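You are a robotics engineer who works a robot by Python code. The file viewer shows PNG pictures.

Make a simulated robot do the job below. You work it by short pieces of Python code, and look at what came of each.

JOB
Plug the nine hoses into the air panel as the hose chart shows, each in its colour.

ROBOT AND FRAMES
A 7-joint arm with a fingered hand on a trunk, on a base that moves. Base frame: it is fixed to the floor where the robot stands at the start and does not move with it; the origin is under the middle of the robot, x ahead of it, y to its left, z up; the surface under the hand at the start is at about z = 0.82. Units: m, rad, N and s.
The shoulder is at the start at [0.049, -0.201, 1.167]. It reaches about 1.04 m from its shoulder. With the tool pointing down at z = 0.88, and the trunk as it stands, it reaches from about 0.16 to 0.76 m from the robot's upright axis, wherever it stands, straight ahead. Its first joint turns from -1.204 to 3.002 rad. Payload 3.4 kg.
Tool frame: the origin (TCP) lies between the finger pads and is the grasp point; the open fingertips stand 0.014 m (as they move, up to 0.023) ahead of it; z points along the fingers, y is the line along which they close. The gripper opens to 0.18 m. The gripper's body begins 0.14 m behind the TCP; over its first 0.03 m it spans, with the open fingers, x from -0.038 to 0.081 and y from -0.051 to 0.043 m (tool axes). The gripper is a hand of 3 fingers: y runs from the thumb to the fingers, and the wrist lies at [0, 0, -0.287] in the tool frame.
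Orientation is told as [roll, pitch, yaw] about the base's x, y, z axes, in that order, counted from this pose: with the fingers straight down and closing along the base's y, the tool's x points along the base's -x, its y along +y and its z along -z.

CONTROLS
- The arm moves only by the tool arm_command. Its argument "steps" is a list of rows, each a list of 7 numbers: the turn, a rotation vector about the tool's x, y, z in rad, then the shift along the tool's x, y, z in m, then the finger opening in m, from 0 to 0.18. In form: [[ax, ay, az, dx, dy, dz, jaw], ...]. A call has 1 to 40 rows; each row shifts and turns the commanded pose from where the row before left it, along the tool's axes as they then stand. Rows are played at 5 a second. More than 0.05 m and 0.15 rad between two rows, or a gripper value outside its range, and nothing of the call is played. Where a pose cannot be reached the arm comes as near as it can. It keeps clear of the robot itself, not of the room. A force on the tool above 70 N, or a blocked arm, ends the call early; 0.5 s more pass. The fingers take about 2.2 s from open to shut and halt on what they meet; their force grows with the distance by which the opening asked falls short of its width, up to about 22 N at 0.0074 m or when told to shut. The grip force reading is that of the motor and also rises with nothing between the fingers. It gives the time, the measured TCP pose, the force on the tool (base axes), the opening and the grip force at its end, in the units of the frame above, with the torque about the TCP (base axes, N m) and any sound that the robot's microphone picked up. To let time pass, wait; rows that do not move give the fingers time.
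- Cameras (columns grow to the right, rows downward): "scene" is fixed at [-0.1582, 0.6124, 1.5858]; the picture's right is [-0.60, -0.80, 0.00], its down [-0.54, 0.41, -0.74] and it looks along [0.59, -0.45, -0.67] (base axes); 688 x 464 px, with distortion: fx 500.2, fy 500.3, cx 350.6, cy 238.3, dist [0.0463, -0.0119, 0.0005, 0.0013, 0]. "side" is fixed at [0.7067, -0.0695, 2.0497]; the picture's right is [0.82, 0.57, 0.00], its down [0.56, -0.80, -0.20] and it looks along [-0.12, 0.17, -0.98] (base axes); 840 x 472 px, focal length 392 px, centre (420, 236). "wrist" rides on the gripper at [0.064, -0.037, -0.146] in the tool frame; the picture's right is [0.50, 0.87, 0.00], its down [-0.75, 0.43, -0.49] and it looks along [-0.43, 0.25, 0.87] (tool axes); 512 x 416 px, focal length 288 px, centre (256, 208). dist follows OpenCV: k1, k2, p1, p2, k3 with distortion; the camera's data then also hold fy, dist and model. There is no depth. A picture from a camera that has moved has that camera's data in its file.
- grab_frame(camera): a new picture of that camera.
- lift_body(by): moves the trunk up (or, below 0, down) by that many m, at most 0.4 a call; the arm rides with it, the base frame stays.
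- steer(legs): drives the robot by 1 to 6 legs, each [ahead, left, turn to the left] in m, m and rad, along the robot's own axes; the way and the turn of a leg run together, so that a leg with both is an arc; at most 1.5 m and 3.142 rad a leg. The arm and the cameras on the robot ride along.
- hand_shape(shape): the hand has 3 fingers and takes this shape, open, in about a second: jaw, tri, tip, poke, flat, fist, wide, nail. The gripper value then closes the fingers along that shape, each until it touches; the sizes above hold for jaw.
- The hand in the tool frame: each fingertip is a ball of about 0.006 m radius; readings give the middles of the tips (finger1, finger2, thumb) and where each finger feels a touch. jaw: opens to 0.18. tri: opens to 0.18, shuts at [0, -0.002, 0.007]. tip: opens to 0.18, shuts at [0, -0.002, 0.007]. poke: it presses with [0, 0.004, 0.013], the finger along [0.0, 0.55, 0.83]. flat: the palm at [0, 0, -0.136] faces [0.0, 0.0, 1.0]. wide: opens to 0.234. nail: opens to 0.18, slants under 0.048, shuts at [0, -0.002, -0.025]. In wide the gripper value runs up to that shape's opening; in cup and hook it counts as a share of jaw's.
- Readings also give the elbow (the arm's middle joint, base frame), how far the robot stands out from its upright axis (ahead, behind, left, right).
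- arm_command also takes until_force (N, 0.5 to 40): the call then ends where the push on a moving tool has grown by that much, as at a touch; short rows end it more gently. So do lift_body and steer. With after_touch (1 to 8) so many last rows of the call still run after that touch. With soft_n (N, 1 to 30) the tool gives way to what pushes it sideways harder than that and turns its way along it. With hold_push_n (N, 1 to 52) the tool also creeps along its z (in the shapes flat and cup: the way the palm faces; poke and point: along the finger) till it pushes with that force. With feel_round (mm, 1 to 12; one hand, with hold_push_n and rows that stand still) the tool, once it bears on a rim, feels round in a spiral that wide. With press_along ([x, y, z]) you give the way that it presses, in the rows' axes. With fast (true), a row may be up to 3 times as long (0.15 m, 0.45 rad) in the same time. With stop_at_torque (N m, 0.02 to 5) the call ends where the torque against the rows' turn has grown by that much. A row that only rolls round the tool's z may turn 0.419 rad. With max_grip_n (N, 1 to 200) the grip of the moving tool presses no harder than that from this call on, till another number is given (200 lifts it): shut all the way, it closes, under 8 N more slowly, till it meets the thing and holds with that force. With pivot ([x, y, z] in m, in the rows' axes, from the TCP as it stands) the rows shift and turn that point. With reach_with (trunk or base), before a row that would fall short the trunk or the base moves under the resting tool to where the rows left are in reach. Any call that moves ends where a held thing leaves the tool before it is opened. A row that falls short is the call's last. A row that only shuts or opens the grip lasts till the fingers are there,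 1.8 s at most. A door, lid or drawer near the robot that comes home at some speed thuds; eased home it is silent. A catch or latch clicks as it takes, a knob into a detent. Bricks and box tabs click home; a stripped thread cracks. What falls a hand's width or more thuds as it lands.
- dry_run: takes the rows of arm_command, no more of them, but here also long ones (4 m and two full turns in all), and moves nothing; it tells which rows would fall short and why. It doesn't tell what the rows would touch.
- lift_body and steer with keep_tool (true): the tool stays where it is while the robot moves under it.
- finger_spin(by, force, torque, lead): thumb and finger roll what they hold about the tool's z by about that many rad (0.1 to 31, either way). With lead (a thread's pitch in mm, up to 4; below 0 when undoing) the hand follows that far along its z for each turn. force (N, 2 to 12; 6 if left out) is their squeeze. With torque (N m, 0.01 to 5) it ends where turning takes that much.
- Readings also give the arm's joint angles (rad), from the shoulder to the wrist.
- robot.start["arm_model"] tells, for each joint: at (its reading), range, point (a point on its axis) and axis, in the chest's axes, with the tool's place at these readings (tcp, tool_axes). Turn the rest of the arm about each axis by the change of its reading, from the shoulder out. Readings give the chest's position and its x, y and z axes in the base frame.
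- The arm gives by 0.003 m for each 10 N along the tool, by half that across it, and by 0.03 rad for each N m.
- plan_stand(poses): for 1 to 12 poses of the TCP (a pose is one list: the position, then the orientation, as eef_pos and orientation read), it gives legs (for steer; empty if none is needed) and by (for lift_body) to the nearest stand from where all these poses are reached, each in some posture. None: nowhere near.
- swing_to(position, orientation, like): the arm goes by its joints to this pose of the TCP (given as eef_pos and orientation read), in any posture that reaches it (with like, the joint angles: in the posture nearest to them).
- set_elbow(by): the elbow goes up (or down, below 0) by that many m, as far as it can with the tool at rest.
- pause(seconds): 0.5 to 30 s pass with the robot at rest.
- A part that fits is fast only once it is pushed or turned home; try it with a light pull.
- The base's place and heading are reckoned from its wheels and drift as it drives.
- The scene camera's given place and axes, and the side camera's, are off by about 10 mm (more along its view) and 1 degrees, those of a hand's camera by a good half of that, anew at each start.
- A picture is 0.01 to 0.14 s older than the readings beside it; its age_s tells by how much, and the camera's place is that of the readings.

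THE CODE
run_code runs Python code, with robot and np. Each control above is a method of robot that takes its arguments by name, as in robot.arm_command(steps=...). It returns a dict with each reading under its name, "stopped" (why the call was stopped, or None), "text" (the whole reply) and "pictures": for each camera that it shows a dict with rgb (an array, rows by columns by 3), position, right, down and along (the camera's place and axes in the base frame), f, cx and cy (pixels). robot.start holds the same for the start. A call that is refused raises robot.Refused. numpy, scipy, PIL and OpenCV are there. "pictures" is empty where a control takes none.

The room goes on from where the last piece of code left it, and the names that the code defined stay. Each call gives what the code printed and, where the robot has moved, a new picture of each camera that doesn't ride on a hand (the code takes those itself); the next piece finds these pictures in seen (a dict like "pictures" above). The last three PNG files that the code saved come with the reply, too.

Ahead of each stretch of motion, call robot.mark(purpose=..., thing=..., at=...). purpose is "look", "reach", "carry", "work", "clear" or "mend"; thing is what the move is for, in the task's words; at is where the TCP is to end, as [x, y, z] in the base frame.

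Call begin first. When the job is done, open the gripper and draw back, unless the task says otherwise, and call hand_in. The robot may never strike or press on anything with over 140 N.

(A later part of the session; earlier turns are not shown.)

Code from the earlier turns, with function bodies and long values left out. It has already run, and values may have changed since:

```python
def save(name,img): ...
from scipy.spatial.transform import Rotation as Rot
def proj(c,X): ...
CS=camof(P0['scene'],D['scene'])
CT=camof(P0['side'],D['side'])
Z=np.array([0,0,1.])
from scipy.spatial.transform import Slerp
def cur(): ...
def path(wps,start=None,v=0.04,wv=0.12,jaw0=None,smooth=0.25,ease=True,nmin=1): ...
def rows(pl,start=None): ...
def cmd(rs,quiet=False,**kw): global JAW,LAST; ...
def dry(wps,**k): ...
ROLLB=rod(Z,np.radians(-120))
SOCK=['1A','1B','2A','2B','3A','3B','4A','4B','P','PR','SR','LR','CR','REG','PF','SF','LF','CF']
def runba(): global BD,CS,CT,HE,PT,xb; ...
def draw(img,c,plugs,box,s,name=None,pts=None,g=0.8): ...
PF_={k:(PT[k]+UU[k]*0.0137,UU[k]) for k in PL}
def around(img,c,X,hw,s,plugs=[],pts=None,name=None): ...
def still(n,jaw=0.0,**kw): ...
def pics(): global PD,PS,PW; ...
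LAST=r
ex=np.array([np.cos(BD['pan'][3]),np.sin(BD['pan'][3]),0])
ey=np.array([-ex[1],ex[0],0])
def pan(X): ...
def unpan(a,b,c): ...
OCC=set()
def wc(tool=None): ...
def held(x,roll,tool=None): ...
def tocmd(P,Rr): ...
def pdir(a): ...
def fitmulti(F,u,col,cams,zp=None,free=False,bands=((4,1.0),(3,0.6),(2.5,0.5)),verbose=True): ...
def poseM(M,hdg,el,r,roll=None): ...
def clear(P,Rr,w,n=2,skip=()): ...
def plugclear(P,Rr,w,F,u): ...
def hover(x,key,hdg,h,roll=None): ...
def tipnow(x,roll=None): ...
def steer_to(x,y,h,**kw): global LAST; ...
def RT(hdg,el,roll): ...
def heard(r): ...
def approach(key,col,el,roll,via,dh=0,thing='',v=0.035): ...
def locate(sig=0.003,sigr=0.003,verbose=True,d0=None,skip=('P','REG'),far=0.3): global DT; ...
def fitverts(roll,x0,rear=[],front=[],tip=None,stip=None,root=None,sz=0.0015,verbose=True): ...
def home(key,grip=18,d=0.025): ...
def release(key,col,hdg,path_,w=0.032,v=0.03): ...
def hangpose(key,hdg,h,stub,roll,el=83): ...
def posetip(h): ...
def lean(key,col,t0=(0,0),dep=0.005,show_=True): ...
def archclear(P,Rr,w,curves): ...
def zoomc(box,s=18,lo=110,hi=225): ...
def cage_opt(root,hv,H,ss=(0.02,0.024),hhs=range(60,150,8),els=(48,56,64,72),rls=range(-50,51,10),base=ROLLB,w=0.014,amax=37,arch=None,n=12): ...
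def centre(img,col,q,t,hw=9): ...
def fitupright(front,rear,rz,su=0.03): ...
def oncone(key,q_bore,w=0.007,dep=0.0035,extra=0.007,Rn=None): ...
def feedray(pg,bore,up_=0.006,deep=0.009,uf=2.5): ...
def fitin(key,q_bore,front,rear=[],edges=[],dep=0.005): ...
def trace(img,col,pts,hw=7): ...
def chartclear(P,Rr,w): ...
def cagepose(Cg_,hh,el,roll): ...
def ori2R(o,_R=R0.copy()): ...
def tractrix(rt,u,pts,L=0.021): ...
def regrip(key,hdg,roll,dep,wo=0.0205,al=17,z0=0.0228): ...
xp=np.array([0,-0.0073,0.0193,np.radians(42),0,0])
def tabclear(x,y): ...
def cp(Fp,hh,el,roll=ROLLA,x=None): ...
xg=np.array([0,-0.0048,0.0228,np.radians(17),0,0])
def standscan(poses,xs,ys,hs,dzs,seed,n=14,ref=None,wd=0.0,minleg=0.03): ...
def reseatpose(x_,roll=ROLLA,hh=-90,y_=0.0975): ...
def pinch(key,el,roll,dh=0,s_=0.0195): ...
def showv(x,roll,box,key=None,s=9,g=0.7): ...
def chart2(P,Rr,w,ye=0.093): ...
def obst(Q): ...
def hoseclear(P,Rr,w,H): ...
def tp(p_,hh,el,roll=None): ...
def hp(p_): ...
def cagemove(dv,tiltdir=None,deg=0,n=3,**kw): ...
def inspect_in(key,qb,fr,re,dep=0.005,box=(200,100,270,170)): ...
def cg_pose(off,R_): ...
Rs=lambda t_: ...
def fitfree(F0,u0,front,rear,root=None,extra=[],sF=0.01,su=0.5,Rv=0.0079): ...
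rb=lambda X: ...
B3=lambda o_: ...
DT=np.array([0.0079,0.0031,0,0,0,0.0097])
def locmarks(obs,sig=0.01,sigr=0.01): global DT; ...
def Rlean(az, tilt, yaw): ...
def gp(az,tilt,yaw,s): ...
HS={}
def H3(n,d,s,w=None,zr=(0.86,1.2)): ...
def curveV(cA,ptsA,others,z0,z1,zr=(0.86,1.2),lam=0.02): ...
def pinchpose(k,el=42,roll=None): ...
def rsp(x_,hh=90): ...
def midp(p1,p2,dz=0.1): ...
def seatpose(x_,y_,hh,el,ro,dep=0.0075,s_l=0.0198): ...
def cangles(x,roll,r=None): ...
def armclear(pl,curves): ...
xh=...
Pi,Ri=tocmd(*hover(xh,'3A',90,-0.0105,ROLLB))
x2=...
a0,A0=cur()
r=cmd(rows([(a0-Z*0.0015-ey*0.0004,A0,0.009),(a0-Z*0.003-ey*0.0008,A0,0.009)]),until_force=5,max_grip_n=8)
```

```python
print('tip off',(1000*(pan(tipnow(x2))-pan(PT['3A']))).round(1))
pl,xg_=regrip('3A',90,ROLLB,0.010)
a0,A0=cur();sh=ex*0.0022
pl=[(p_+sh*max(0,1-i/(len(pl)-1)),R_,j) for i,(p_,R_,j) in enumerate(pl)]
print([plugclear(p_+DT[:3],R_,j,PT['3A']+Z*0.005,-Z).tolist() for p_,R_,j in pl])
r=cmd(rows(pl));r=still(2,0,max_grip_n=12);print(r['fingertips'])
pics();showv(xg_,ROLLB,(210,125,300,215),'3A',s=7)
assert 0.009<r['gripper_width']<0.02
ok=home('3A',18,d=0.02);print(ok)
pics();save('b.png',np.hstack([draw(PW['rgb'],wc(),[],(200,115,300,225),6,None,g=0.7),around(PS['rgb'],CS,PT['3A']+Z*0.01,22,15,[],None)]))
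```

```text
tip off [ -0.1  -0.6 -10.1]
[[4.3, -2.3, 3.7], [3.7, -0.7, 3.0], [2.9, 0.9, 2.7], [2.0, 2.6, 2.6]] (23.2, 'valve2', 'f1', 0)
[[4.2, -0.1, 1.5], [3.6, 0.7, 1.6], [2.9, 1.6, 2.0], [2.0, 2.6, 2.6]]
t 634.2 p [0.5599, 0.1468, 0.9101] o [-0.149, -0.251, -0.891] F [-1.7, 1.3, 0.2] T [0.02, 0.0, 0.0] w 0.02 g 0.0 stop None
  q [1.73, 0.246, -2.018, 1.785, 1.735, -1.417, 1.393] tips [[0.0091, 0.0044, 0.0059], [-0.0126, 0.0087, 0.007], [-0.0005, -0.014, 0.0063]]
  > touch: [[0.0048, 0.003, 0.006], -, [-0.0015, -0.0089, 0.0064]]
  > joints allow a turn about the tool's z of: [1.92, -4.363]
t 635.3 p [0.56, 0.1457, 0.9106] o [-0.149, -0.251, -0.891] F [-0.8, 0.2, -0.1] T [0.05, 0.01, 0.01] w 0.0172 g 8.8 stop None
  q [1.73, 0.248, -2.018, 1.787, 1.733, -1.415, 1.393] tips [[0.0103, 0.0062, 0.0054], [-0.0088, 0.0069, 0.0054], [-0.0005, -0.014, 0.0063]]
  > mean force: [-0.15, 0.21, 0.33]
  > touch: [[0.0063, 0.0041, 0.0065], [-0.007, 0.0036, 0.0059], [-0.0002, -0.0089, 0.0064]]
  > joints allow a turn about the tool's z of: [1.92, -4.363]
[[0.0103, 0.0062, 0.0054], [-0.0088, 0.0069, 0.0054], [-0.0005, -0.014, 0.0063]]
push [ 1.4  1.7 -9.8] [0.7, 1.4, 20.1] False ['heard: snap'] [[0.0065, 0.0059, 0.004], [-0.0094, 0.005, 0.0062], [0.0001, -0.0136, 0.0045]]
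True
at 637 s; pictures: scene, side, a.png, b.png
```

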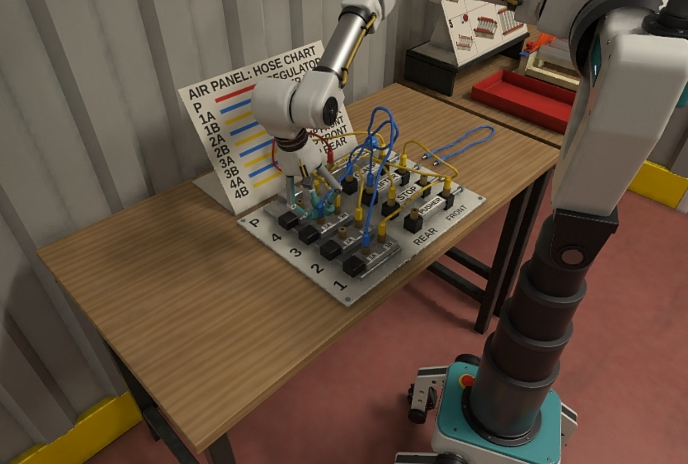

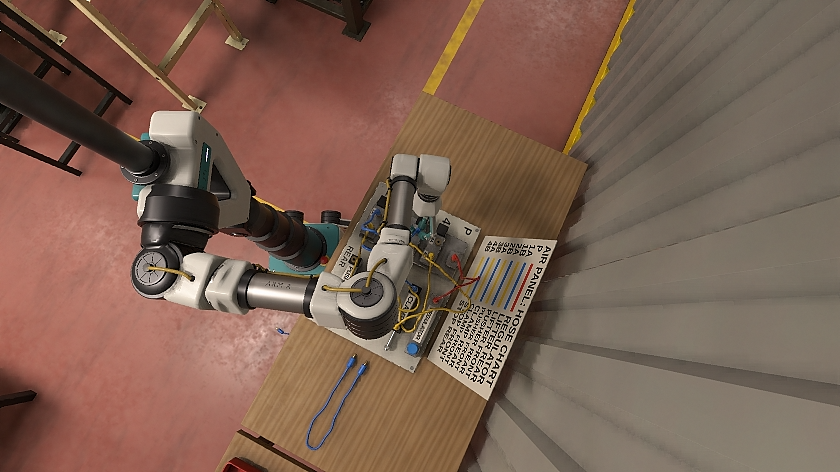

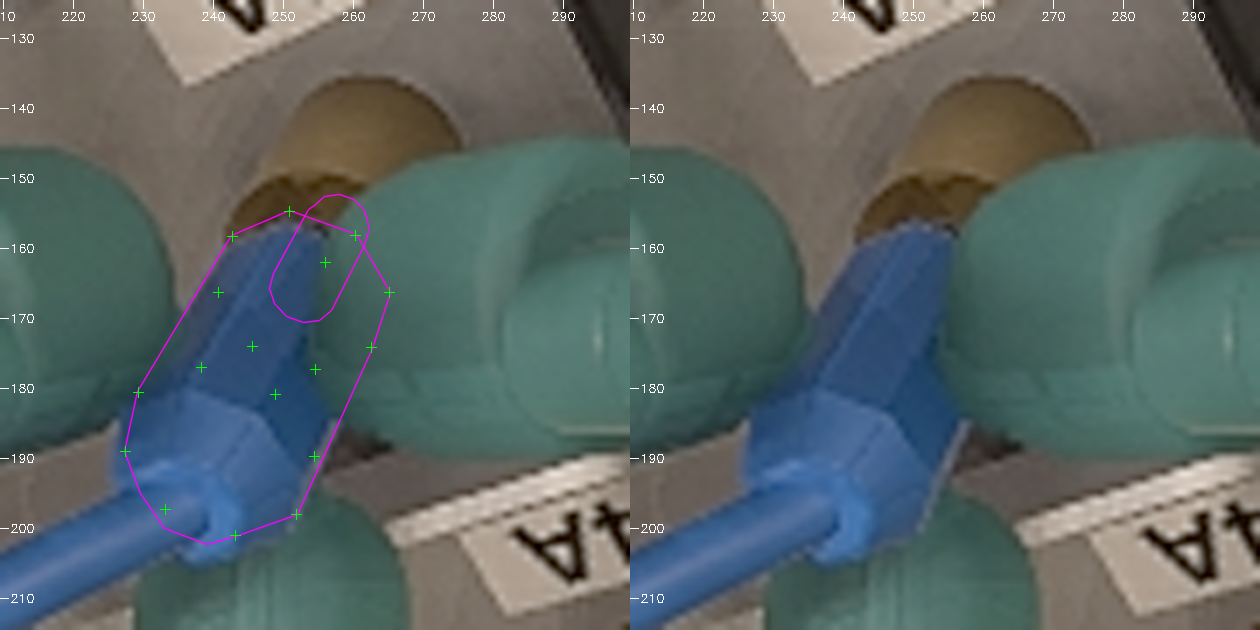

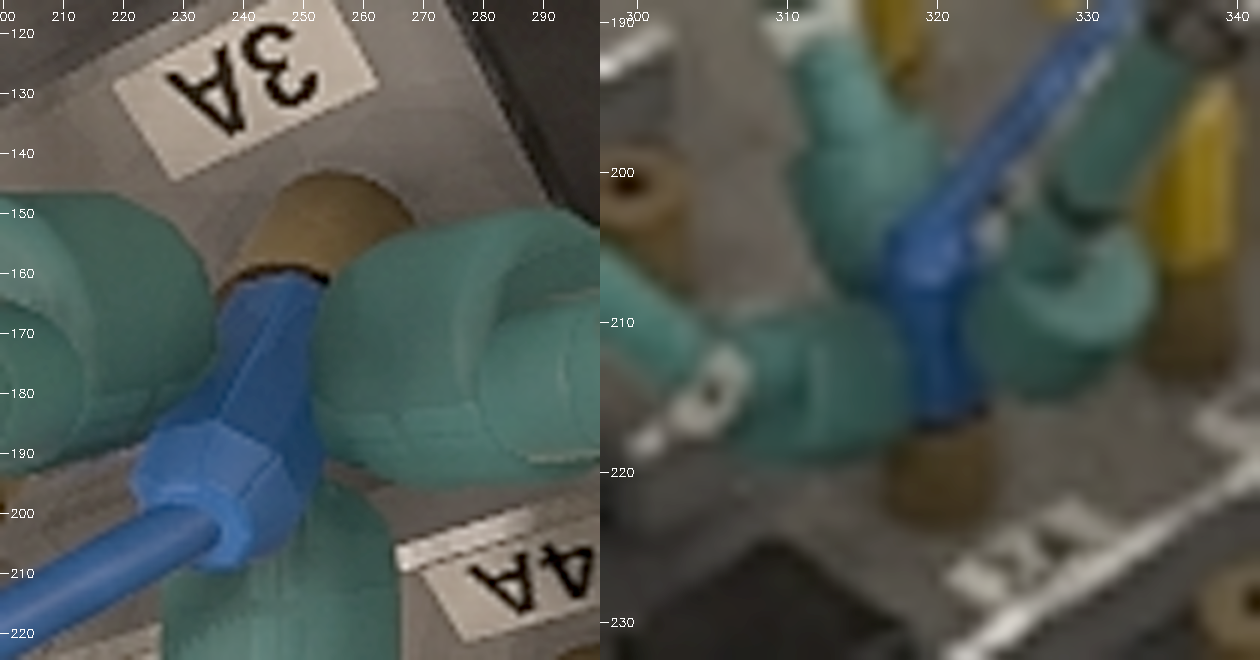

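```python
a0,A0=cur();T1=unpan(0.15,0.04,0.99);T2=unpan(0.23,-0.02,1.12);T3=unpan(0.24,-0.25,1.13);T4=unpan(0.17,-0.42,1.04)
R2_=RT(88,92,ROLLB);R3_=RT(88,78,ROLLB);R4_=RT(88,62,ROLLB)
w=[(a0+Z*0.028+pdir(90)*0.006,A0,0.03),(T1,A0,0.03),(T2,R2_,0.03),(T3,R3_,0.03),(T4,R4_,0.03)]
r=dry(w,v=0.04);pl=path(w,v=0.04)
guess=np.array([unpan(0.136,0,0.915),unpan(0.12,-0.08,1.0),unpan(0.1,-0.17,1.1),unpan(0.12,-0.2,1.1),unpan(0.17,-0.19,1.0),unpan(0.204,-0.16,0.92)])
for (p_,R_,j),ac in zip(pl,armclear(pl,[HS['1A'],guess])): print(pan(p_).round(3),clear(p_+DT[:3],R_,0.03,1),archclear(p_+DT[:3],R_,0.03,{**{n:v for n,v in HS.items() if n in('1A','P','3B')},'g':guess}),ac)
draw(PS['rgb'],CS,[],(300,90,430,220),8,'a.png')
```

```text
20 every row is in reach
fingertips at the last pose, as now bent (base frame): [[0.653, -0.257, 1.032], [0.661, -0.267, 1.024], [0.641, -0.271, 1.024]]
[0.139 0.005 0.918] [(19.1, '3A', 'f1', 0)] (0.008, 'g', 48) (0.57, 0.108)
[0.142 0.017 0.946] [(47.4, '3B', 'th', 0)] (0.015, 'g', 48) (0.56, 0.133)
[0.148 0.034 0.979] [(80.5, '3B', 'th', 0)] (0.049, 'g', 48) (0.55, 0.164)
[0.163 0.03  1.011] [(101.9, '3B', 'th', 0)] (0.069, 'g', 48) (0.56, 0.188)
[0.182 0.016 1.041] [(121.9, '4B', 'f2', 0)] (0.086, 'g', 48) (0.58, 0.209)
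[0.2   0.002 1.072] [(147.0, '4B', 'f2', 0)] (0.1, 'P', 24) (0.59, 0.233)
[ 0.219 -0.012  1.102] [(174.0, '4B', 'th', 0)] (0.109, 'P', 24) (0.6, 0.258)
[ 0.231 -0.036  1.121] [(190.9, '4B', 'th', 0)] (0.117, 'P', 24) (0.6, 0.274)
[ 0.232 -0.074  1.122] [(193.8, '4B', 'f1', 0)] (0.112, 'g', 56) (0.6, 0.273)
[ 0.234 -0.113  1.124] [(195.8, 'CR', 'th', 0)] (0.096, 'g', 56) (0.52, 0.27)
[ 0.236 -0.151  1.126] [(194.7, 'CR', 'th', 0)] (0.081, 'g', 56) (0.45, 0.269)
[ 0.237 -0.189  1.127] [(198.4, 'CR', 'th', 0)] (0.081, 'g', 56) (0.4, 0.273)
[ 0.239 -0.228  1.129] [(200.8, 'CF', 'th', 0)] (0.095, 'g', 54) (0.37, 0.282)
[ 0.234 -0.264  1.123] [(190.7, 'CF', 'th', 0)] (0.109, 'g', 48) (0.33, 0.287)
[ 0.221 -0.295  1.106] [(173.8, 'CF', 'th', 0)] (0.112, 'g', 0) (0.27, 0.286)
[ 0.208 -0.327  1.089] [(162.7, 'CF', 'th', 0)] (0.12, 'g', 8) (0.23, 0.292)
[ 0.195 -0.359  1.072] [(158.0, 'CF', 'f1', 0)] (0.137, 'g', 8) (0.21, 0.305)
[ 0.182 -0.391  1.055] [(157.3, 'CF', 'f1', 0)] (0.149, '3B', 0) (0.21, 0.325)
[ 0.174 -0.41   1.045] [(161.1, 'CF', 'f1', 0)] (0.157, '3B', 0) (0.22, 0.339)
[ 0.17 -0.42  1.04] [(164.1, 'CF', 'f1', 0)] (0.161, '3B', 0) (0.23, 0.346)
at 637 s; pictures: scene, side, a.png
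```

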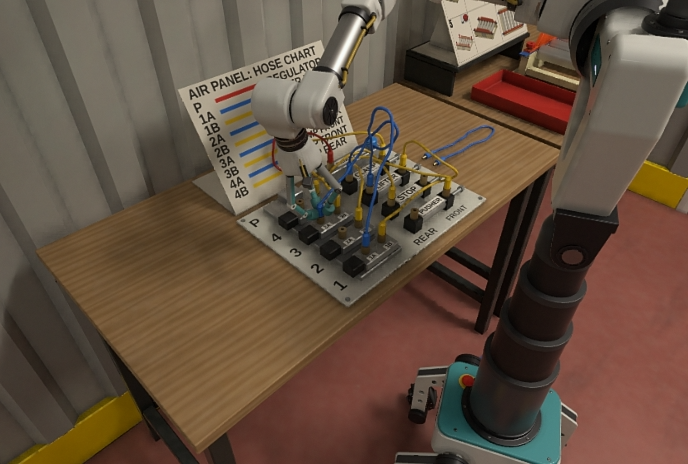

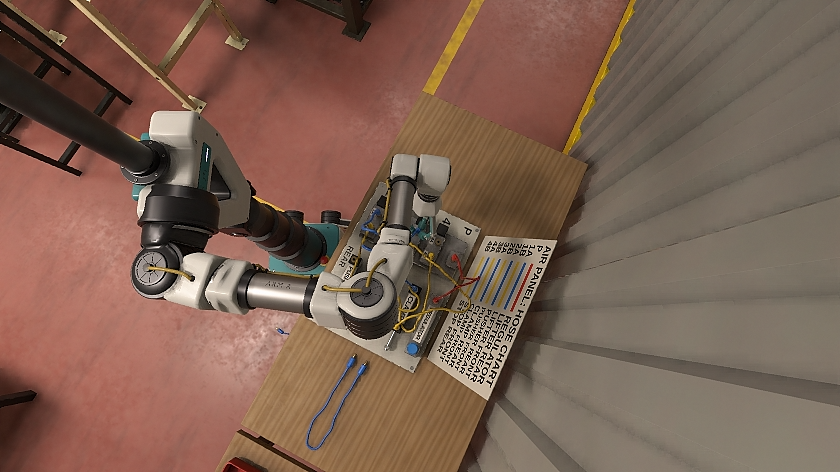

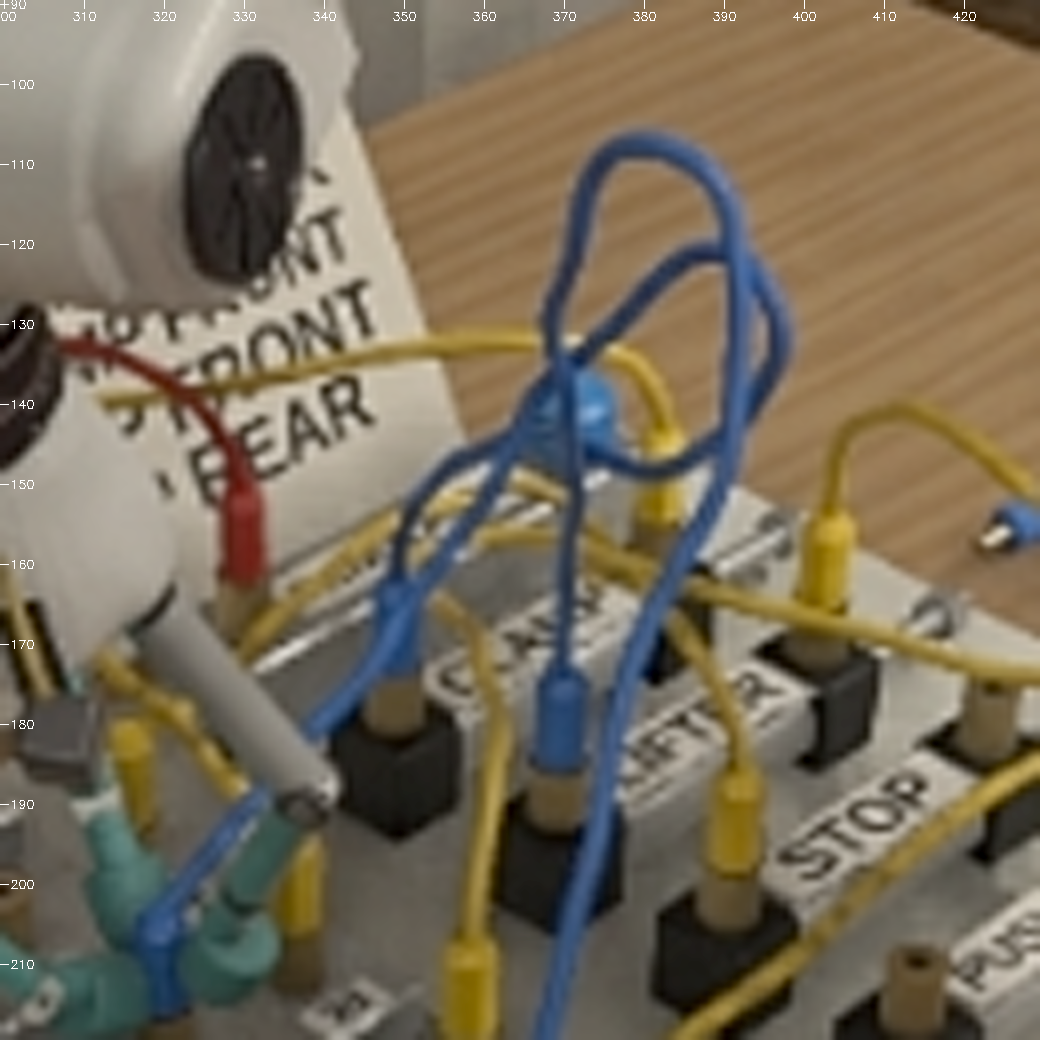

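```python
dz=Z*0.0105
release('3A','B',90,[(T1-a0-dz,None),(T2-a0-dz,R2_),(T3-a0-dz,R3_),(T4-a0-dz,R4_)],w=0.03,v=0.04)
draw(PS['rgb'],CS,[],(300,90,460,240),7,'a.png',[PT[k] for k in SOCK if k not in OCC]);draw(PD['rgb'],CT,[],(320,195,470,345),8,'b.png',[PT[k] for k in SOCK if k not in OCC])
draw(PW['rgb'],wc(),[PF_['B3a'],PF_['B3b']],(0,0,512,416),2,'c.png',[PT[k] for k in SOCK if k not in OCC]+[PT['s3']])
```

```text
eased [1.9, 2.0, 0.8] []
[0.1, -0.4, -0.1] None []
at 644 s; pictures: scene, side, a.png, b.png, c.png
```

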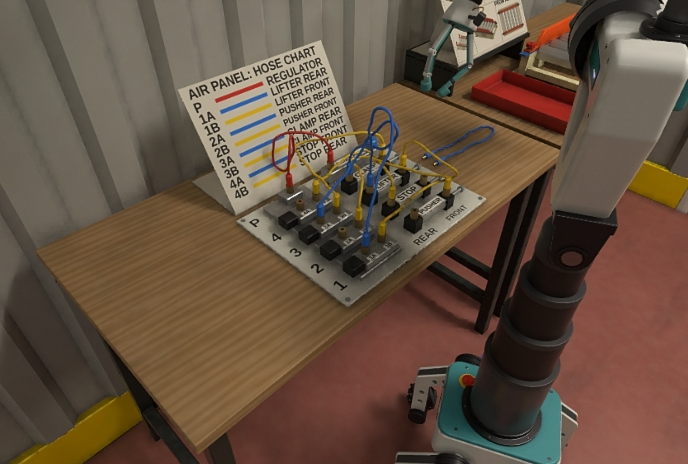

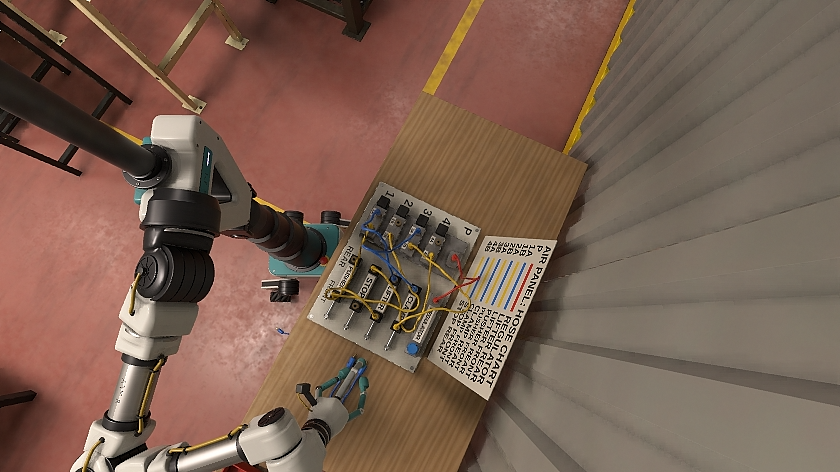

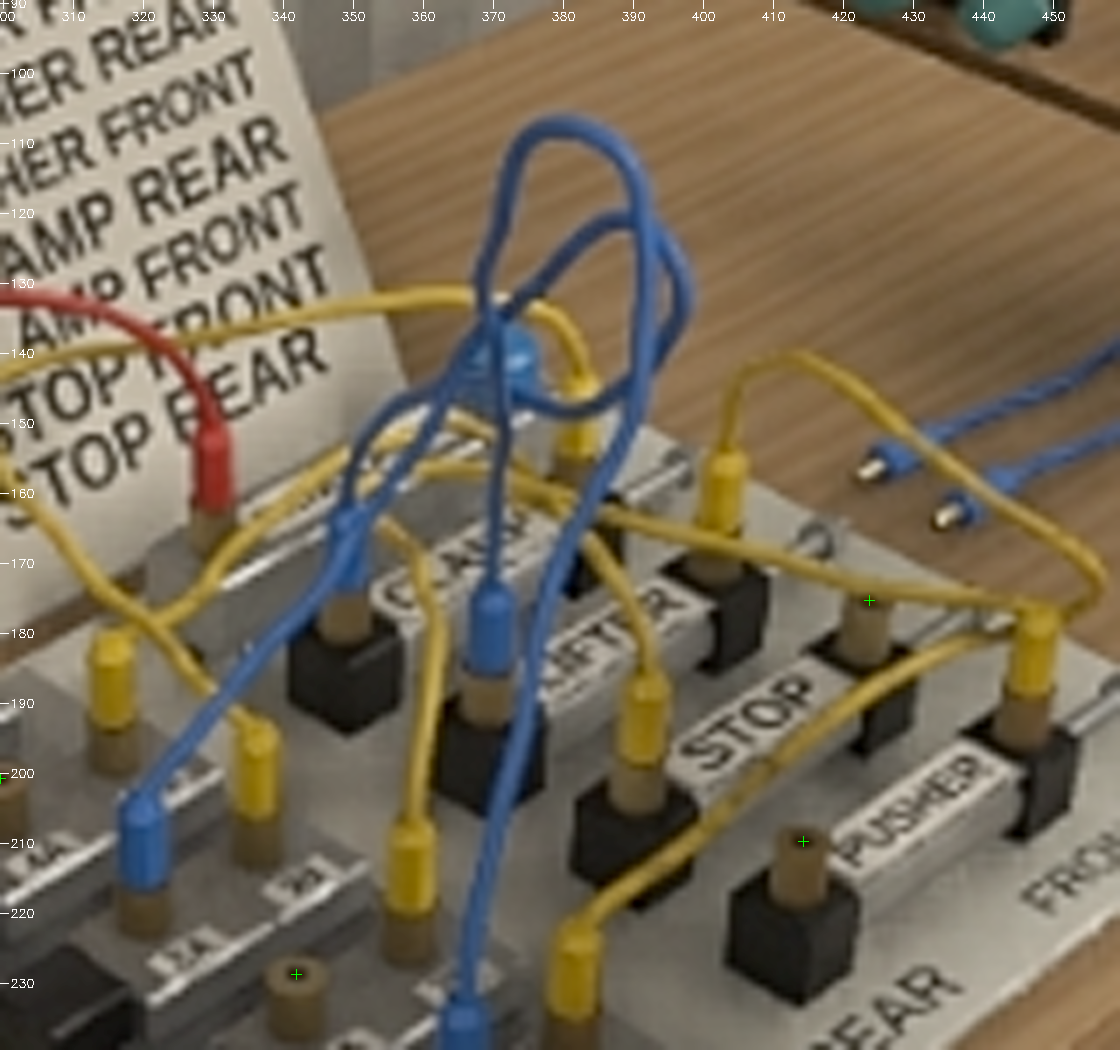

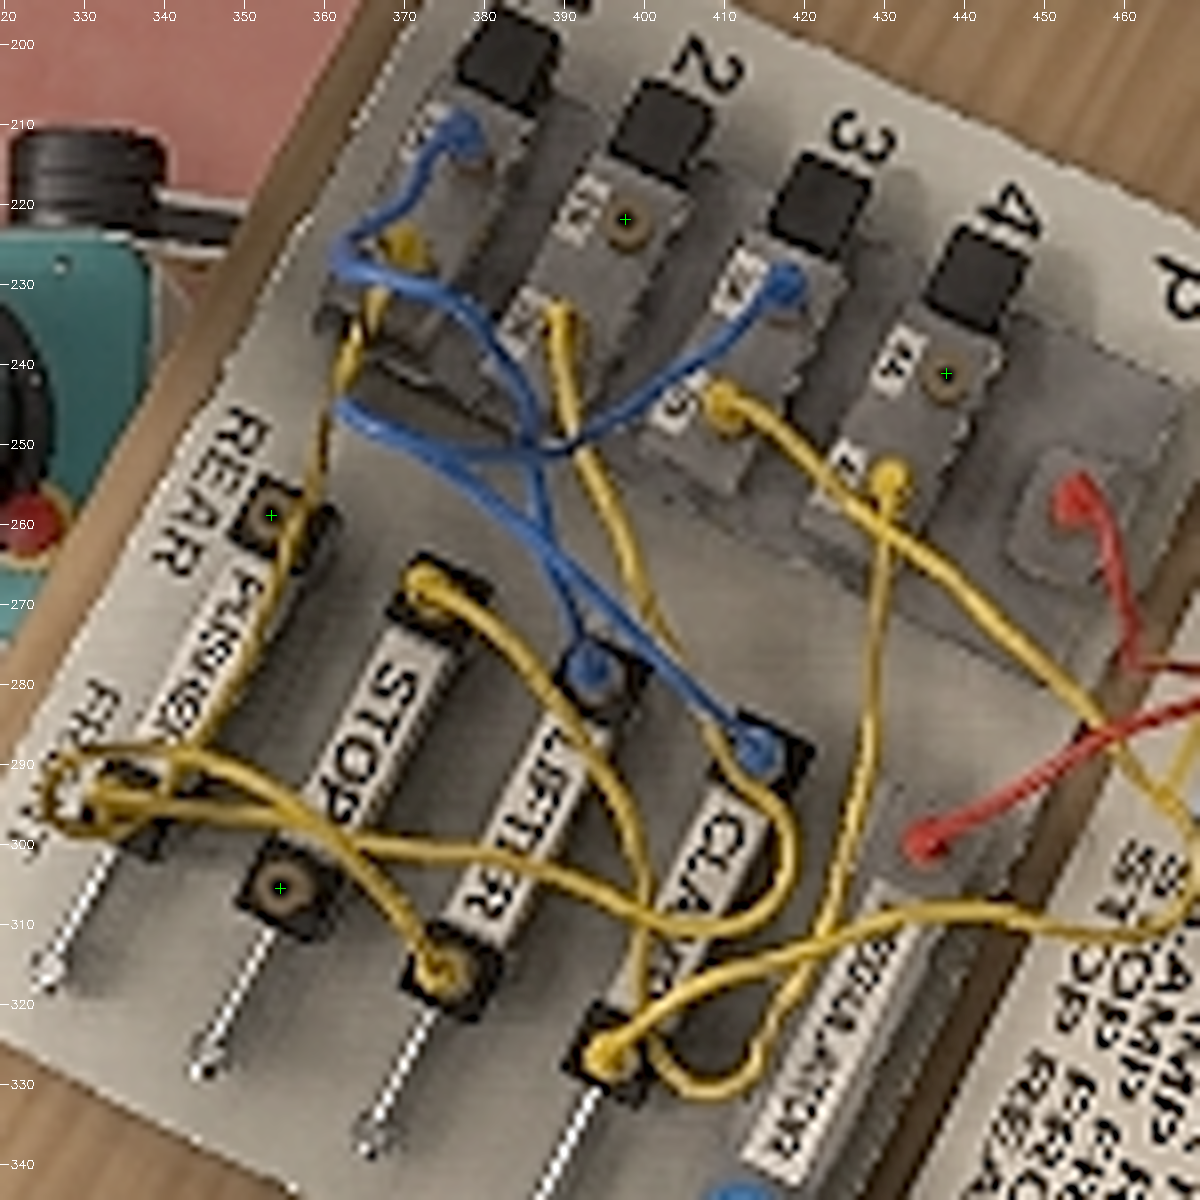

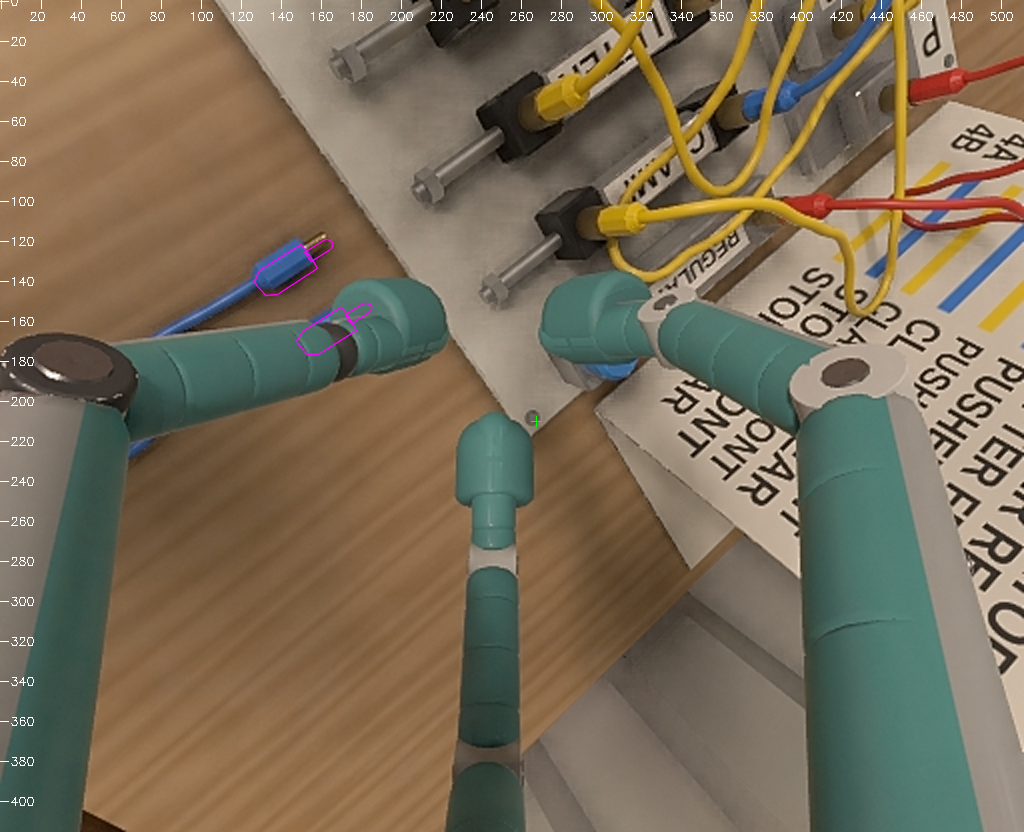

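```python
HS['3A']=np.array([PT['3A']+Z*0.031]+list(curveV(CT,[(414,234),(410,238),(400,245),(392,250),(383,251.5),(375,250.5),(368,248),(362.5,245),(367,248),(374,251.5),(383,258),(392,267),(402,277),(410,284.5)],[(CS,[(321,203),(335,185),(347,171),(358,153),(370,135),(380,124.5),(387,121),(394,124),(398,132),(395,140),(388,146),(380,148),(370,145.5),(360,146),(352,152),(349,161)])],0.925,0.945,lam=0.05))+[PT['CR']+Z*0.031])
print(pan(HS['3A']).round(3).tolist())
HS['1A']=np.array([PT['1A']+Z*0.031]+list(curveV(CT,[(374,213),(371,218),(366,222),(362.5,225.5),(362,228),(366,229),(373,230.5),(379,234),(384,241),(386.5,250),(388,262),(392,275)],[(CS,[(366,232),(368,215),(373,196),(378,175),(383,163),(390,148),(392,133),(391,118),(387,111),(380,107.5),(373,112),(370.5,121),(368.5,130),(371,145),(370.5,158),(369.7,172)])],0.94,0.94,lam=0.1))+[PT['LR']+Z*0.031])
print(pan(HS['1A']).round(3).tolist())
HS['2B']=np.array([PT['2B']+Z*0.031]+list(curveV(CT,[(390,240),(392,250),(397,261),(400,270),(407,283),(411,292),(417,297),(418,304),(412,310),(404,310.5),(392,304.5),(380,301),(365,300),(350,296.5),(340,295)],[(CS,[(358.5,207),(360,195),(361.5,180),(360,171),(354,164),(350,160),(356,157),(364,156),(375,158),(390,164),(405,168),(420,173),(435,175),(446,177)])],0.93,0.91,lam=0.1))+[PT['PF']+Z*0.031])
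print(pan(HS['2B']).round(3).tolist())
HS['1B'][6]=unpan(0.008,-0.288,0.908);HS['1B'][7]=unpan(-0.008,-0.293,0.92)
big={n:v for n,v in HS.items() if n in('1A','3A','P')}
for k,hs in (('SF',(-150,-120,-90,-60,-30,0,30,60,90,120,150,180)),('4A',(60,75,90,105,120)),('PR',(-150,-120,-90,-60,-30,90,120,150,180)),('2A',(60,75,90,105,120))):
    for h in hs:
        o=[]
        for x_ in (xg,xp):
            P_,R_=hover(x_,k,h,-0.012);o+=[clear(P_,R_,0.02,1,skip=(k,'valve1','valve3','cyl0' if k=='PR' else 'cyl1'))[0][:3],archclear(P_,R_,0.02,big)]
        P_,R_=hover(xg,k,h,-0.012);print(k,h,o,hoseclear(P_,R_,0.02,HS['1B']),hoseclear(P_,R_,0.02,HS['2B']))
```

```text
[[0.136, 0.0, 0.915], [0.134, -0.02, 0.927], [0.131, -0.039, 0.945], [0.119, -0.076, 0.985], [0.111, -0.103, 1.023], [0.092, -0.117, 1.026], [0.072, -0.125, 1.03], [0.055, -0.128, 1.044], [0.043, -0.13, 1.067], [0.053, -0.13, 1.047], [0.071, -0.128, 1.03], [0.098, -0.132, 1.016], [0.129, -0.141, 1.001], [0.163, -0.152, 0.98], [0.19, -0.159, 0.951], [0.204, -0.16, 0.915]]
[[0.0, 0.0, 0.915], [0.007, -0.022, 0.962], [0.018, -0.048, 1.016], [0.02, -0.07, 1.052], [0.022, -0.086, 1.079], [0.029, -0.096, 1.098], [0.046, -0.098, 1.13], [0.063, -0.094, 1.132], [0.077, -0.093, 1.117], [0.09, -0.098, 1.08], [0.102, -0.113, 1.051], [0.113, -0.134, 1.0], [0.133, -0.157, 0.946], [0.136, -0.16, 0.915]]
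[[0.068, -0.05, 0.915], [0.08, -0.068, 0.932], [0.1, -0.093, 0.947], [0.127, -0.115, 0.948], [0.145, -0.133, 0.933], [0.179, -0.156, 0.917], [0.2, -0.174, 0.904], [0.222, -0.179, 0.903], [0.233, -0.195, 0.892], [0.225, -0.218, 0.894], [0.205, -0.23, 0.897], [0.167, -0.23, 0.906], [0.131, -0.236, 0.906], [0.091, -0.253, 0.904], [0.048, -0.263, 0.907], [0.021, -0.271, 0.911], [-0.0, -0.281, 0.915]]
SF -150 [(19.8, 'PF', 'f1'), (0.104, '3A', 40), (17.8, 'PF', 'f1'), (0.12, '1A', 25)] [18.3  2.2 36.6] [18.6 -2.8 24.3]
SF -120 [(25.2, 'LF', 'th'), (0.122, '1A', 27), (26.5, 'PF', 'f2'), (0.127, '1A', 24)] [39.  -9.5 17.6] [25.1 -2.6 17.1]
SF -90 [(26.4, 'LF', 'th'), (0.106, '1A', 56), (25.1, 'LF', 'th'), (0.12, '1A', 49)] [50.6  7.4 -0.1] [28.7  2.   9. ]
SF -60 [(25.2, 'PF', 'f2'), (0.091, '1A', 60), (26.5, 'LF', 'th'), (0.106, '1A', 56)] [49.8 26.8 -5.2] [28.3  9.8  2. ]
SF -30 [(19.9, 'LF', 'f1'), (0.084, '1A', 64), (17.9, 'LF', 'f1'), (0.09, '1A', 61)] [26.8 34.   4.6] [24.2 18.  -2.2]
SF 0 [(3.9, 'LF', 'f1'), (0.066, '3A', 75), (-15.1, 'LF', 'f1'), (0.051, '3A', 75)] [-1.3 42.8  5.8] [17.3 24.8 -2.9]
SF 30 [(19.8, 'LF', 'f1'), (0.037, '3A', 75), (17.8, 'LF', 'f1'), (-0.011, '3A', 75)] [ 8.3 50.9 -3.6] [ 5.2 28.6  0.3]
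SF 60 [(25.2, 'PF', 'th'), (0.025, '3A', 75), (19.2, 'LR', 'f1'), (-0.004, '3A', 72)] [31.8 36.7  0.1] [-5.7 28.2  6.8]
SF 90 [(26.4, 'LF', 'f2'), (0.045, '1A', 74), (3.0, 'SR', 'f1'), (-0.055, '1A', 74)] [37.6 14.8 20.4] [-7.2 23.8 16.9]
SF 120 [(25.2, 'LF', 'f2'), (0.055, '1A', 74), (26.5, 'PF', 'th'), (-0.003, '1A', 74)] [22.2 -6.5 37.9] [-7.5 16.5 24.4]
SF 150 [(19.9, 'PF', 'f1'), (0.076, '3A', 72), (17.9, 'PF', 'f1'), (0.075, '3A', 72)] [ 6.3  0.5 50.2] [-6.6  7.5 28.5]
SF 180 [(3.9, 'PF', 'f1'), (0.088, '1A', 40), (-15.1, 'PF', 'f1'), (0.104, '1A', 32)] [-0.4  6.7 51.3] [ 2.3  0.6 28.3]
4A 60 [(19.4, '4B', 'f2'), (0.027, 'P', 35), (19.8, 'coil3', 'f1'), (0.027, 'P', 34)] [213.8 205.7 172.7] [148.6 124.7 106.5]
4A 75 [(24.0, '3A', 'th'), (0.025, 'P', 35), (19.2, 'coil3', 'f1'), (0.035, 'P', 33)] [211.  209.5 167.8] [146.  132.4  99.4]
4A 90 [(25.4, 'P', 'f2'), (0.028, '3A', 56), (19.0, 'coil3', 'f1'), (0.031, '3A', 55)] [207.5 212.7 165.1] [142.8 137.3  93.3]
4A 105 [(25.3, '4B', 'th'), (0.03, '3A', 57), (19.2, 'coil3', 'f1'), (0.028, '3A', 56)] [203.7 215.2 165. ] [139.  141.2  88.5]
4A 120 [(19.4, '4B', 'th'), (0.034, '3A', 59), (19.4, 'coil3', 'f1'), (0.027, '3A', 57)] [197.3 216.9 168. ] [133.7 144.6  84.9]
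PR -150 [(35.6, 'SR', 'th'), (0.052, '3A', 72), (44.3, 'SR', 'th'), (0.105, '1A', 36)] [21.9  5.2 -5. ] [94.8 95.1 75.7]
PR -120 [(25.2, 'SR', 'th'), (0.05, '3A', 72), (34.9, 'SR', 'th'), (0.098, '3A', 63)] [17.3 13.3 -6.7] [ 66.1 111.4  89.3]
PR -90 [(26.4, 'SR', 'th'), (0.037, '3A', 67), (3.0, 'PF', 'f1'), (0.073, '3A', 64)] [ 9.9 19.8 -7.1] [ 48.6 114.6  73.2]
PR -60 [(39.0, 'SR', 'th'), (0.019, '3A', 69), (26.5, 'SR', 'th'), (0.047, '3A', 64)] [-2.7 22.9 -3.2] [ 49.6 107.2  67.8]
PR -30 [(19.9, 'SR', 'f1'), (0.005, '3A', 72), (17.9, 'SR', 'f1'), (0.004, '3A', 75)] [-6.6 21.7  3.3] [65.3 90.8 76.8]
PR 90 [(26.4, 'SR', 'f2'), (-0.017, '1A', 72), (-3.5, '1B', 'f1'), (-0.029, '1A', 72)] [ 0.2 -5.3 21.9] [ 73.3  83.8 100.2]
PR 120 [(25.2, 'SR', 'f2'), (0.006, '1A', 72), (34.9, 'SR', 'f2'), (0.021, '1A', 46)] [13.9 -7.3 17.2] [104.5  69.2  89.1]
PR 150 [(35.6, 'SR', 'f2'), (0.032, '1A', 72), (44.3, 'SR', 'f2'), (0.052, '1A', 41)] [20.  -6.5  9.7] [114.9  69.7  75.2]
PR 180 [(47.0, 'SR', 'f2'), (0.048, '3A', 72), (51.4, 'SR', 'f2'), (0.076, '1A', 40)] [23.  -2.2  1.6] [108.3  79.5  70.5]
2A 60 [(19.4, '2B', 'f2'), (0.023, '3A', 36), (19.9, 'coil1', 'f1'), (0.023, '3A', 33)] [99.8 81.2 73.6] [56.8 25.5 44.6]
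2A 75 [(24.0, '1A', 'th'), (0.018, '1A', 58), (19.2, 'coil1', 'f1'), (0.026, '3A', 32)] [98.6 85.4 67.4] [58.  31.3 40.6]
2A 90 [(26.4, '1A', 'th'), (0.012, '1A', 60), (19.0, 'coil1', 'f1'), (0.024, '1A', 56)] [96.6 89.3 60.9] [58.4 36.4 36.4]
2A 105 [(24.0, '3A', 'f2'), (0.006, '1A', 63), (19.2, 'coil1', 'f1'), (0.018, '1A', 57)] [93.9 92.9 55.7] [58.  40.6 31.3]
2A 120 [(19.4, '2B', 'th'), (0.003, '1A', 64), (19.4, 'coil1', 'f1'), (0.01, '1A', 60)] [90.5 95.9 53.6] [56.8 44.6 25.5]
at 644 s; pictures: none, as the robot has not moved
```

```python
locmarks({'s3':(265.8,208.5)},sig=0.005,sigr=0.0005)
PF_['B3a']=fitmulti(*PF_['B3a'],'B',[(wc(),PW['rgb'],'w'),(CS,PS['rgb'],'s')])
PF_['B3b']=fitmulti(*PF_['B3b'],'B',[(CS,PS['rgb'],'s')]) if False else PF_['B3b']
r2=rsp(0.10);q0=np.array(LAST['joint angles']);print(q0,LAST['chest position'])
for h in (75,110,140):
    hSF=hover(xg,'SF',h,-0.005);print('hdg',h)
    res=standscan([cur(),pinchpose('B3a'),r2,midp(r2,hSF,0.05),hSF],[-0.04,0.0,0.04,0.08],[-0.15,-0.1,-0.05,0.0],[0,0.2,0.4,0.6],[0.11],q0,n=5,wd=0.15)
```

```text
DT [ 3.   1.3  0.   0.  -0.1  6.9] [[0.0, 0.0]]
F [ 0.1272 -0.42    0.8302] hdg(panel) 87.9 pitch -0.0 rms [('w', 587, 0.15), ('s', 89, 0.46)]
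[ 2.009  1.988 -1.82   2.313  1.866 -1.422  0.311] [0.1418, -0.1061, 1.2926]
hdg 75
0.37 (-0.04, -0.15, 0.4, 0.11) [0.64, 0.44, 0.45, 0.45, 0.49] [ 2.01  1.25 -1.92  1.67  2.07 -1.23  0.09]
0.37 (-0.04, -0.1, 0.4, 0.11) [0.64, 0.4, 0.42, 0.45, 0.45] [ 2.02  1.32 -1.92  1.63  2.08 -1.3   0.  ]
0.37 (0.0, -0.1, 0.2, 0.11) [0.65, 0.52, 0.52, 0.43, 0.52] [ 1.99  1.09 -1.92  1.67  2.13 -1.22  0.02]
0.36 (-0.04, -0.15, 0.2, 0.11) [0.68, 0.56, 0.56, 0.58, 0.54] [ 1.94  0.93 -1.89  1.52  2.15 -1.2   0.02]
0.36 (-0.04, -0.1, 0.2, 0.11) [0.67, 0.55, 0.56, 0.57, 0.52] [ 1.95  1.   -1.9   1.48  2.17 -1.26 -0.06]
hdg 110
0.37 (-0.04, -0.15, 0.4, 0.11) [0.64, 0.44, 0.45, 0.46, 0.42] [ 2.01  1.25 -1.92  1.67  2.07 -1.23  0.09]
0.36 (-0.04, -0.15, 0.2, 0.11) [0.68, 0.56, 0.56, 0.59, 0.55] [ 1.94  0.93 -1.89  1.52  2.15 -1.2   0.02]
0.36 (-0.04, -0.1, 0.2, 0.11) [0.67, 0.55, 0.56, 0.59, 0.48] [ 1.95  1.   -1.9   1.48  2.17 -1.26 -0.06]
0.36 (-0.04, -0.05, 0.2, 0.11) [0.66, 0.54, 0.56, 0.6, 0.41] [ 1.95  1.05 -1.9   1.43  2.18 -1.31 -0.16]
0.36 (0.0, -0.15, 0, 0.11) [0.7, 0.59, 0.58, 0.59, 0.58] [ 1.89  0.72 -1.83  1.53  2.16 -1.18  0.04]
hdg 140
0.36 (-0.04, -0.15, 0.2, 0.11) [0.68, 0.56, 0.56, 0.61, 0.42] [ 1.94  0.93 -1.89  1.52  2.15 -1.2   0.02]
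0.36 (0.0, -0.15, 0, 0.11) [0.7, 0.59, 0.58, 0.61, 0.44] [ 1.89  0.72 -1.83  1.53  2.16 -1.18  0.04]
0.35 (-0.04, -0.15, 0, 0.11) [0.67, 0.59, 0.59, 0.77, 0.56] [ 1.86  0.62 -1.81  1.32  2.19 -1.24 -0.05]
0.35 (-0.04, -0.1, 0, 0.11) [0.65, 0.59, 0.59, 0.73, 0.48] [ 1.86  0.68 -1.82  1.29  2.21 -1.29 -0.13]
0.35 (-0.04, -0.05, 0, 0.11) [0.64, 0.59, 0.55, 0.69, 0.42] [ 1.87  0.72 -1.83  1.23  2.23 -1.34 -0.22]
at 644 s; pictures: none, as the robot has not moved
```

```python
hSF=hover(xg,'SF',100,-0.005);f4=hover(xp,'4A',95,-0.008)
pb=poseM(unpan(0.19,-0.44,0.826),95,42,0.016,ROLLB)
res=standscan([cur(),pinchpose('B3a'),r2,midp(r2,hSF,0.05),hSF,midp(r2,hSF,0.05),pb,(unpan(0.22,-0.2,1.13),RT(92,70,ROLLB)),f4],[-0.02,0.01,0.04],[-0.12,-0.08,-0.04,0.0],[0.2,0.3,0.4,0.5],[0.11],q0,n=10)
```

```text
0.2 (-0.02, 0.0, 0.4, 0.11) [0.57, 0.3, 0.32, 0.45, 0.22, 0.45, 0.39, 0.46, 0.2] [ 2.06  1.48 -1.91  1.58  2.06 -1.43 -0.15]
0.19 (0.01, 0.0, 0.3, 0.11) [0.62, 0.37, 0.37, 0.4, 0.19, 0.4, 0.48, 0.51, 0.19] [ 2.04  1.4  -1.91  1.65  2.09 -1.39 -0.12]
0.15 (0.01, -0.04, 0.4, 0.11) [0.62, 0.28, 0.15, 0.32, 0.17, 0.32, 0.47, 0.49, 0.17] [ 2.06  1.52 -1.89  1.77  2.03 -1.39 -0.01]
0.14 (-0.02, -0.04, 0.4, 0.11) [0.63, 0.32, 0.3, 0.42, 0.26, 0.42, 0.52, 0.49, 0.14] [ 2.04  1.44 -1.91  1.65  2.06 -1.38 -0.07]
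0.14 (-0.02, 0.0, 0.3, 0.11) [0.62, 0.43, 0.48, 0.5, 0.28, 0.5, 0.26, 0.52, 0.14] [ 2.02  1.31 -1.92  1.52  2.12 -1.39 -0.18]
0.13 (0.01, 0.0, 0.4, 0.11) [0.56, 0.25, 0.14, 0.35, 0.13, 0.35, 0.5, 0.45, 0.22] [ 2.06  1.56 -1.88  1.71  2.03 -1.44 -0.1 ]
0.1 (0.04, 0.0, 0.3, 0.11) [0.61, 0.33, 0.24, 0.3, 0.1, 0.3, 0.5, 0.5, 0.2] [ 2.05  1.48 -1.9   1.77  2.06 -1.39 -0.07]
0.08 (0.04, -0.04, 0.3, 0.11) [0.65, 0.36, 0.27, 0.27, 0.14, 0.27, 0.48, 0.54, 0.08] [ 2.05  1.43 -1.91  1.83  2.05 -1.33  0.01]
0.07 (0.04, -0.08, 0.4, 0.11) [0.58, 0.32, 0.1, 0.2, 0.13, 0.2, 0.4, 0.54, 0.07] [ 2.06  1.55 -1.89  1.93  2.   -1.33  0.12]
0.07 (0.04, 0.0, 0.2, 0.11) [0.64, 0.43, 0.42, 0.35, 0.16, 0.35, 0.54, 0.55, 0.07] [ 2.03  1.31 -1.92  1.71  2.11 -1.34 -0.1 ]
at 644 s; pictures: none, as the robot has not moved
```

```python
robot.mark(purpose='reach',thing='blue hose plug for socket SF',at=[float(v) for v in pinchpose('B3a')[0]])
r=steer_to(0.0,0.0,0.32)
pics();o=locate(sig=0.008,sigr=0.01,far=0.45);print(o)
draw(PW['rgb'],wc(),[PF_['B3a'],PF_['B3b']],(0,0,512,416),2,'a.png',[PT[k] for k in SOCK if k not in OCC]+[PT['s3'],PT['s4']])
print({k:proj(wc(),PT[k]).round(1).tolist() for k in ['PR','SF','s3','s4']})
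```

```text
t 646.5 p [0.4575, -0.2931, 1.0299] o [0.262, 0.421, -1.147] F [-0.5, 0.2, 1.3] T [-0.04, 0.02, 0.05] w 0.0305 g 0.0 stop None
  q [2.009, 1.988, -1.82, 2.313, 1.864, -1.422, 0.312] tips [[0.0185, 0.0113, 0.006], [-0.019, 0.011, 0.0083], [0.0008, -0.0207, 0.0078]]
base [0.0022, -0.0023, 0.323]
DT [ 2.8 -0.6 -0.  -0.   0.   6.8] {'SF': 0.0}
{'SF': array([324.7133, 114.7952])}
{'PR': [351.7, -16.5], 'SF': [324.7, 114.8], 's3': [353.6, 250.6], 's4': [192.1, 109.3]}
at 647 s; pictures: scene, side, a.png
```

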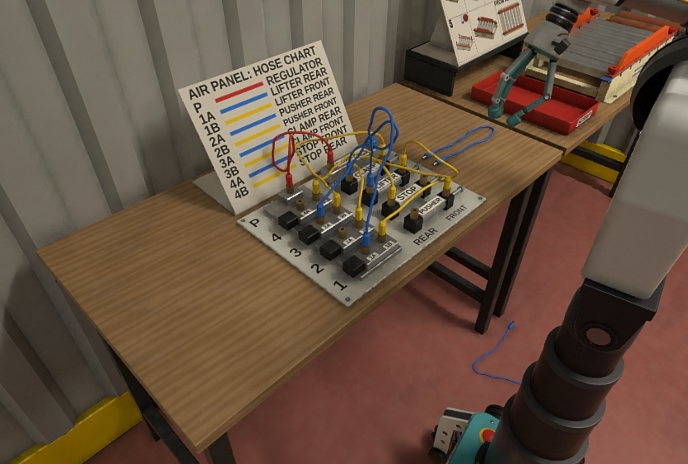

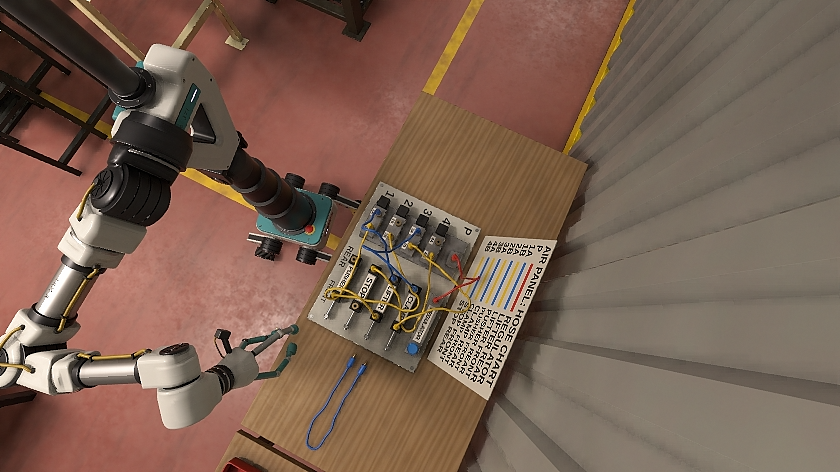

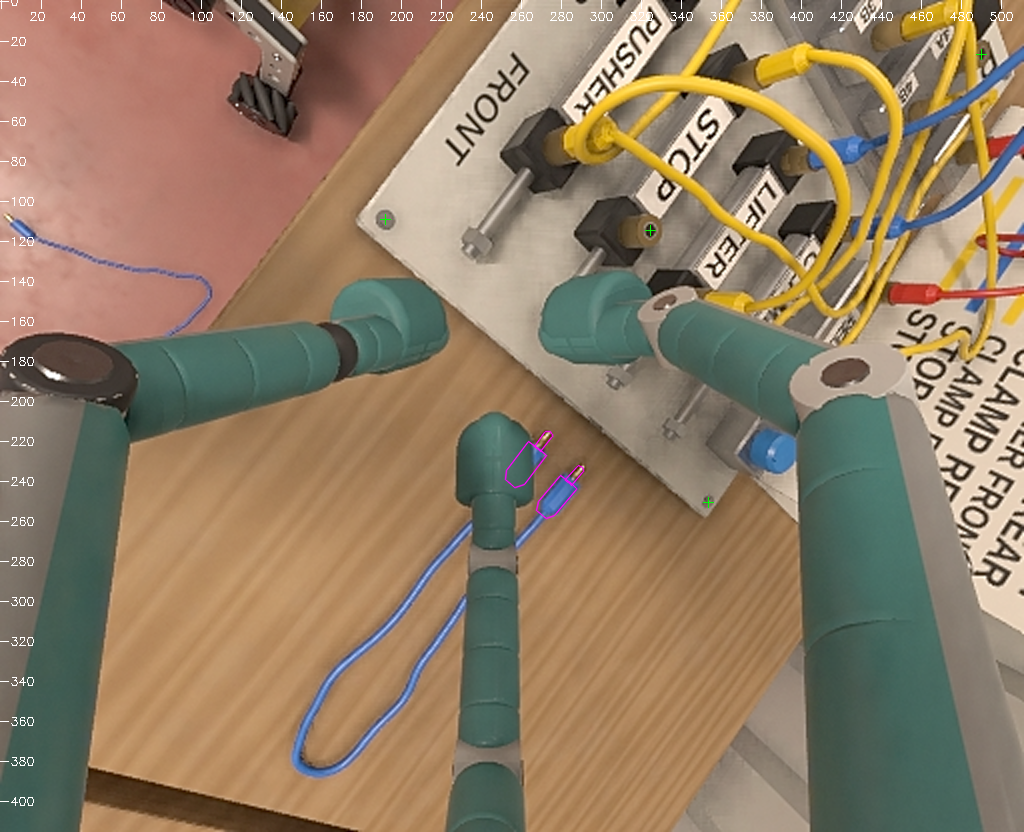

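```python
locmarks({'SF':(324.7,114.8),'s3':(353.6,250.6),'s4':(192.1,109.3)},sig=0.003,sigr=0.005)
a0,A0=cur();Pp,Rp=tocmd(*pinchpose('B3a'))
via=[(unpan(0.09,-0.45,0.92),Slerp([0,1],Rot.from_matrix([A0,Rp]))(0.75).as_matrix(),0.03)]
F,u=approach('B3a','B',42,ROLLB,via,thing='blue hose plug for socket SF')
PF_['B3b']=fitmulti(*PF_['B3b'],'B',[(wc(),PW['rgb'],'w'),(CT,PD['rgb'],'d')])
print(plugclear(*pinchpose('B3a'),0.0212,*PF_['B3b']))
draw(PW['rgb'],wc(),[PF_[k] for k in ['B3a','B3b']],(100,0,420,300),3,'c.png',[PT['SF']]+[unpan(v,-0.3795,0.829) for v in np.arange(-0.05,0.31,0.02)])
```

```text
DT [ 2.8 -0.6  0.   0.   0.   7. ] [[0.0, 0.0], [-0.0, -0.0], [-0.0, -0.0]]
10 every row is in reach
fingertips at the last pose, as now bent (base frame): [[0.609, -0.27, 0.86], [0.629, -0.289, 0.836], [0.592, -0.293, 0.837]]
err [ 0.  -2.6  0.9] [0.6, 0.8, -0.4] [1.377, 1.29, -1.874, 1.196, 2.628, -1.175, -0.84]
F [ 0.126  -0.4241  0.8302] hdg(panel) 88.5 pitch 0.0 rms [('w', 793, 0.1)]
  moved [-1.2 -4.1 -0. ]
F [ 0.1669 -0.4269  0.8302] hdg(panel) 83.2 pitch 0.0 rms [('w', 327, 0.11), ('d', 55, 0.22)]
[29.2 -4.4 40.2]
at 650 s; pictures: scene, side, a.png, b.png, c.png
```

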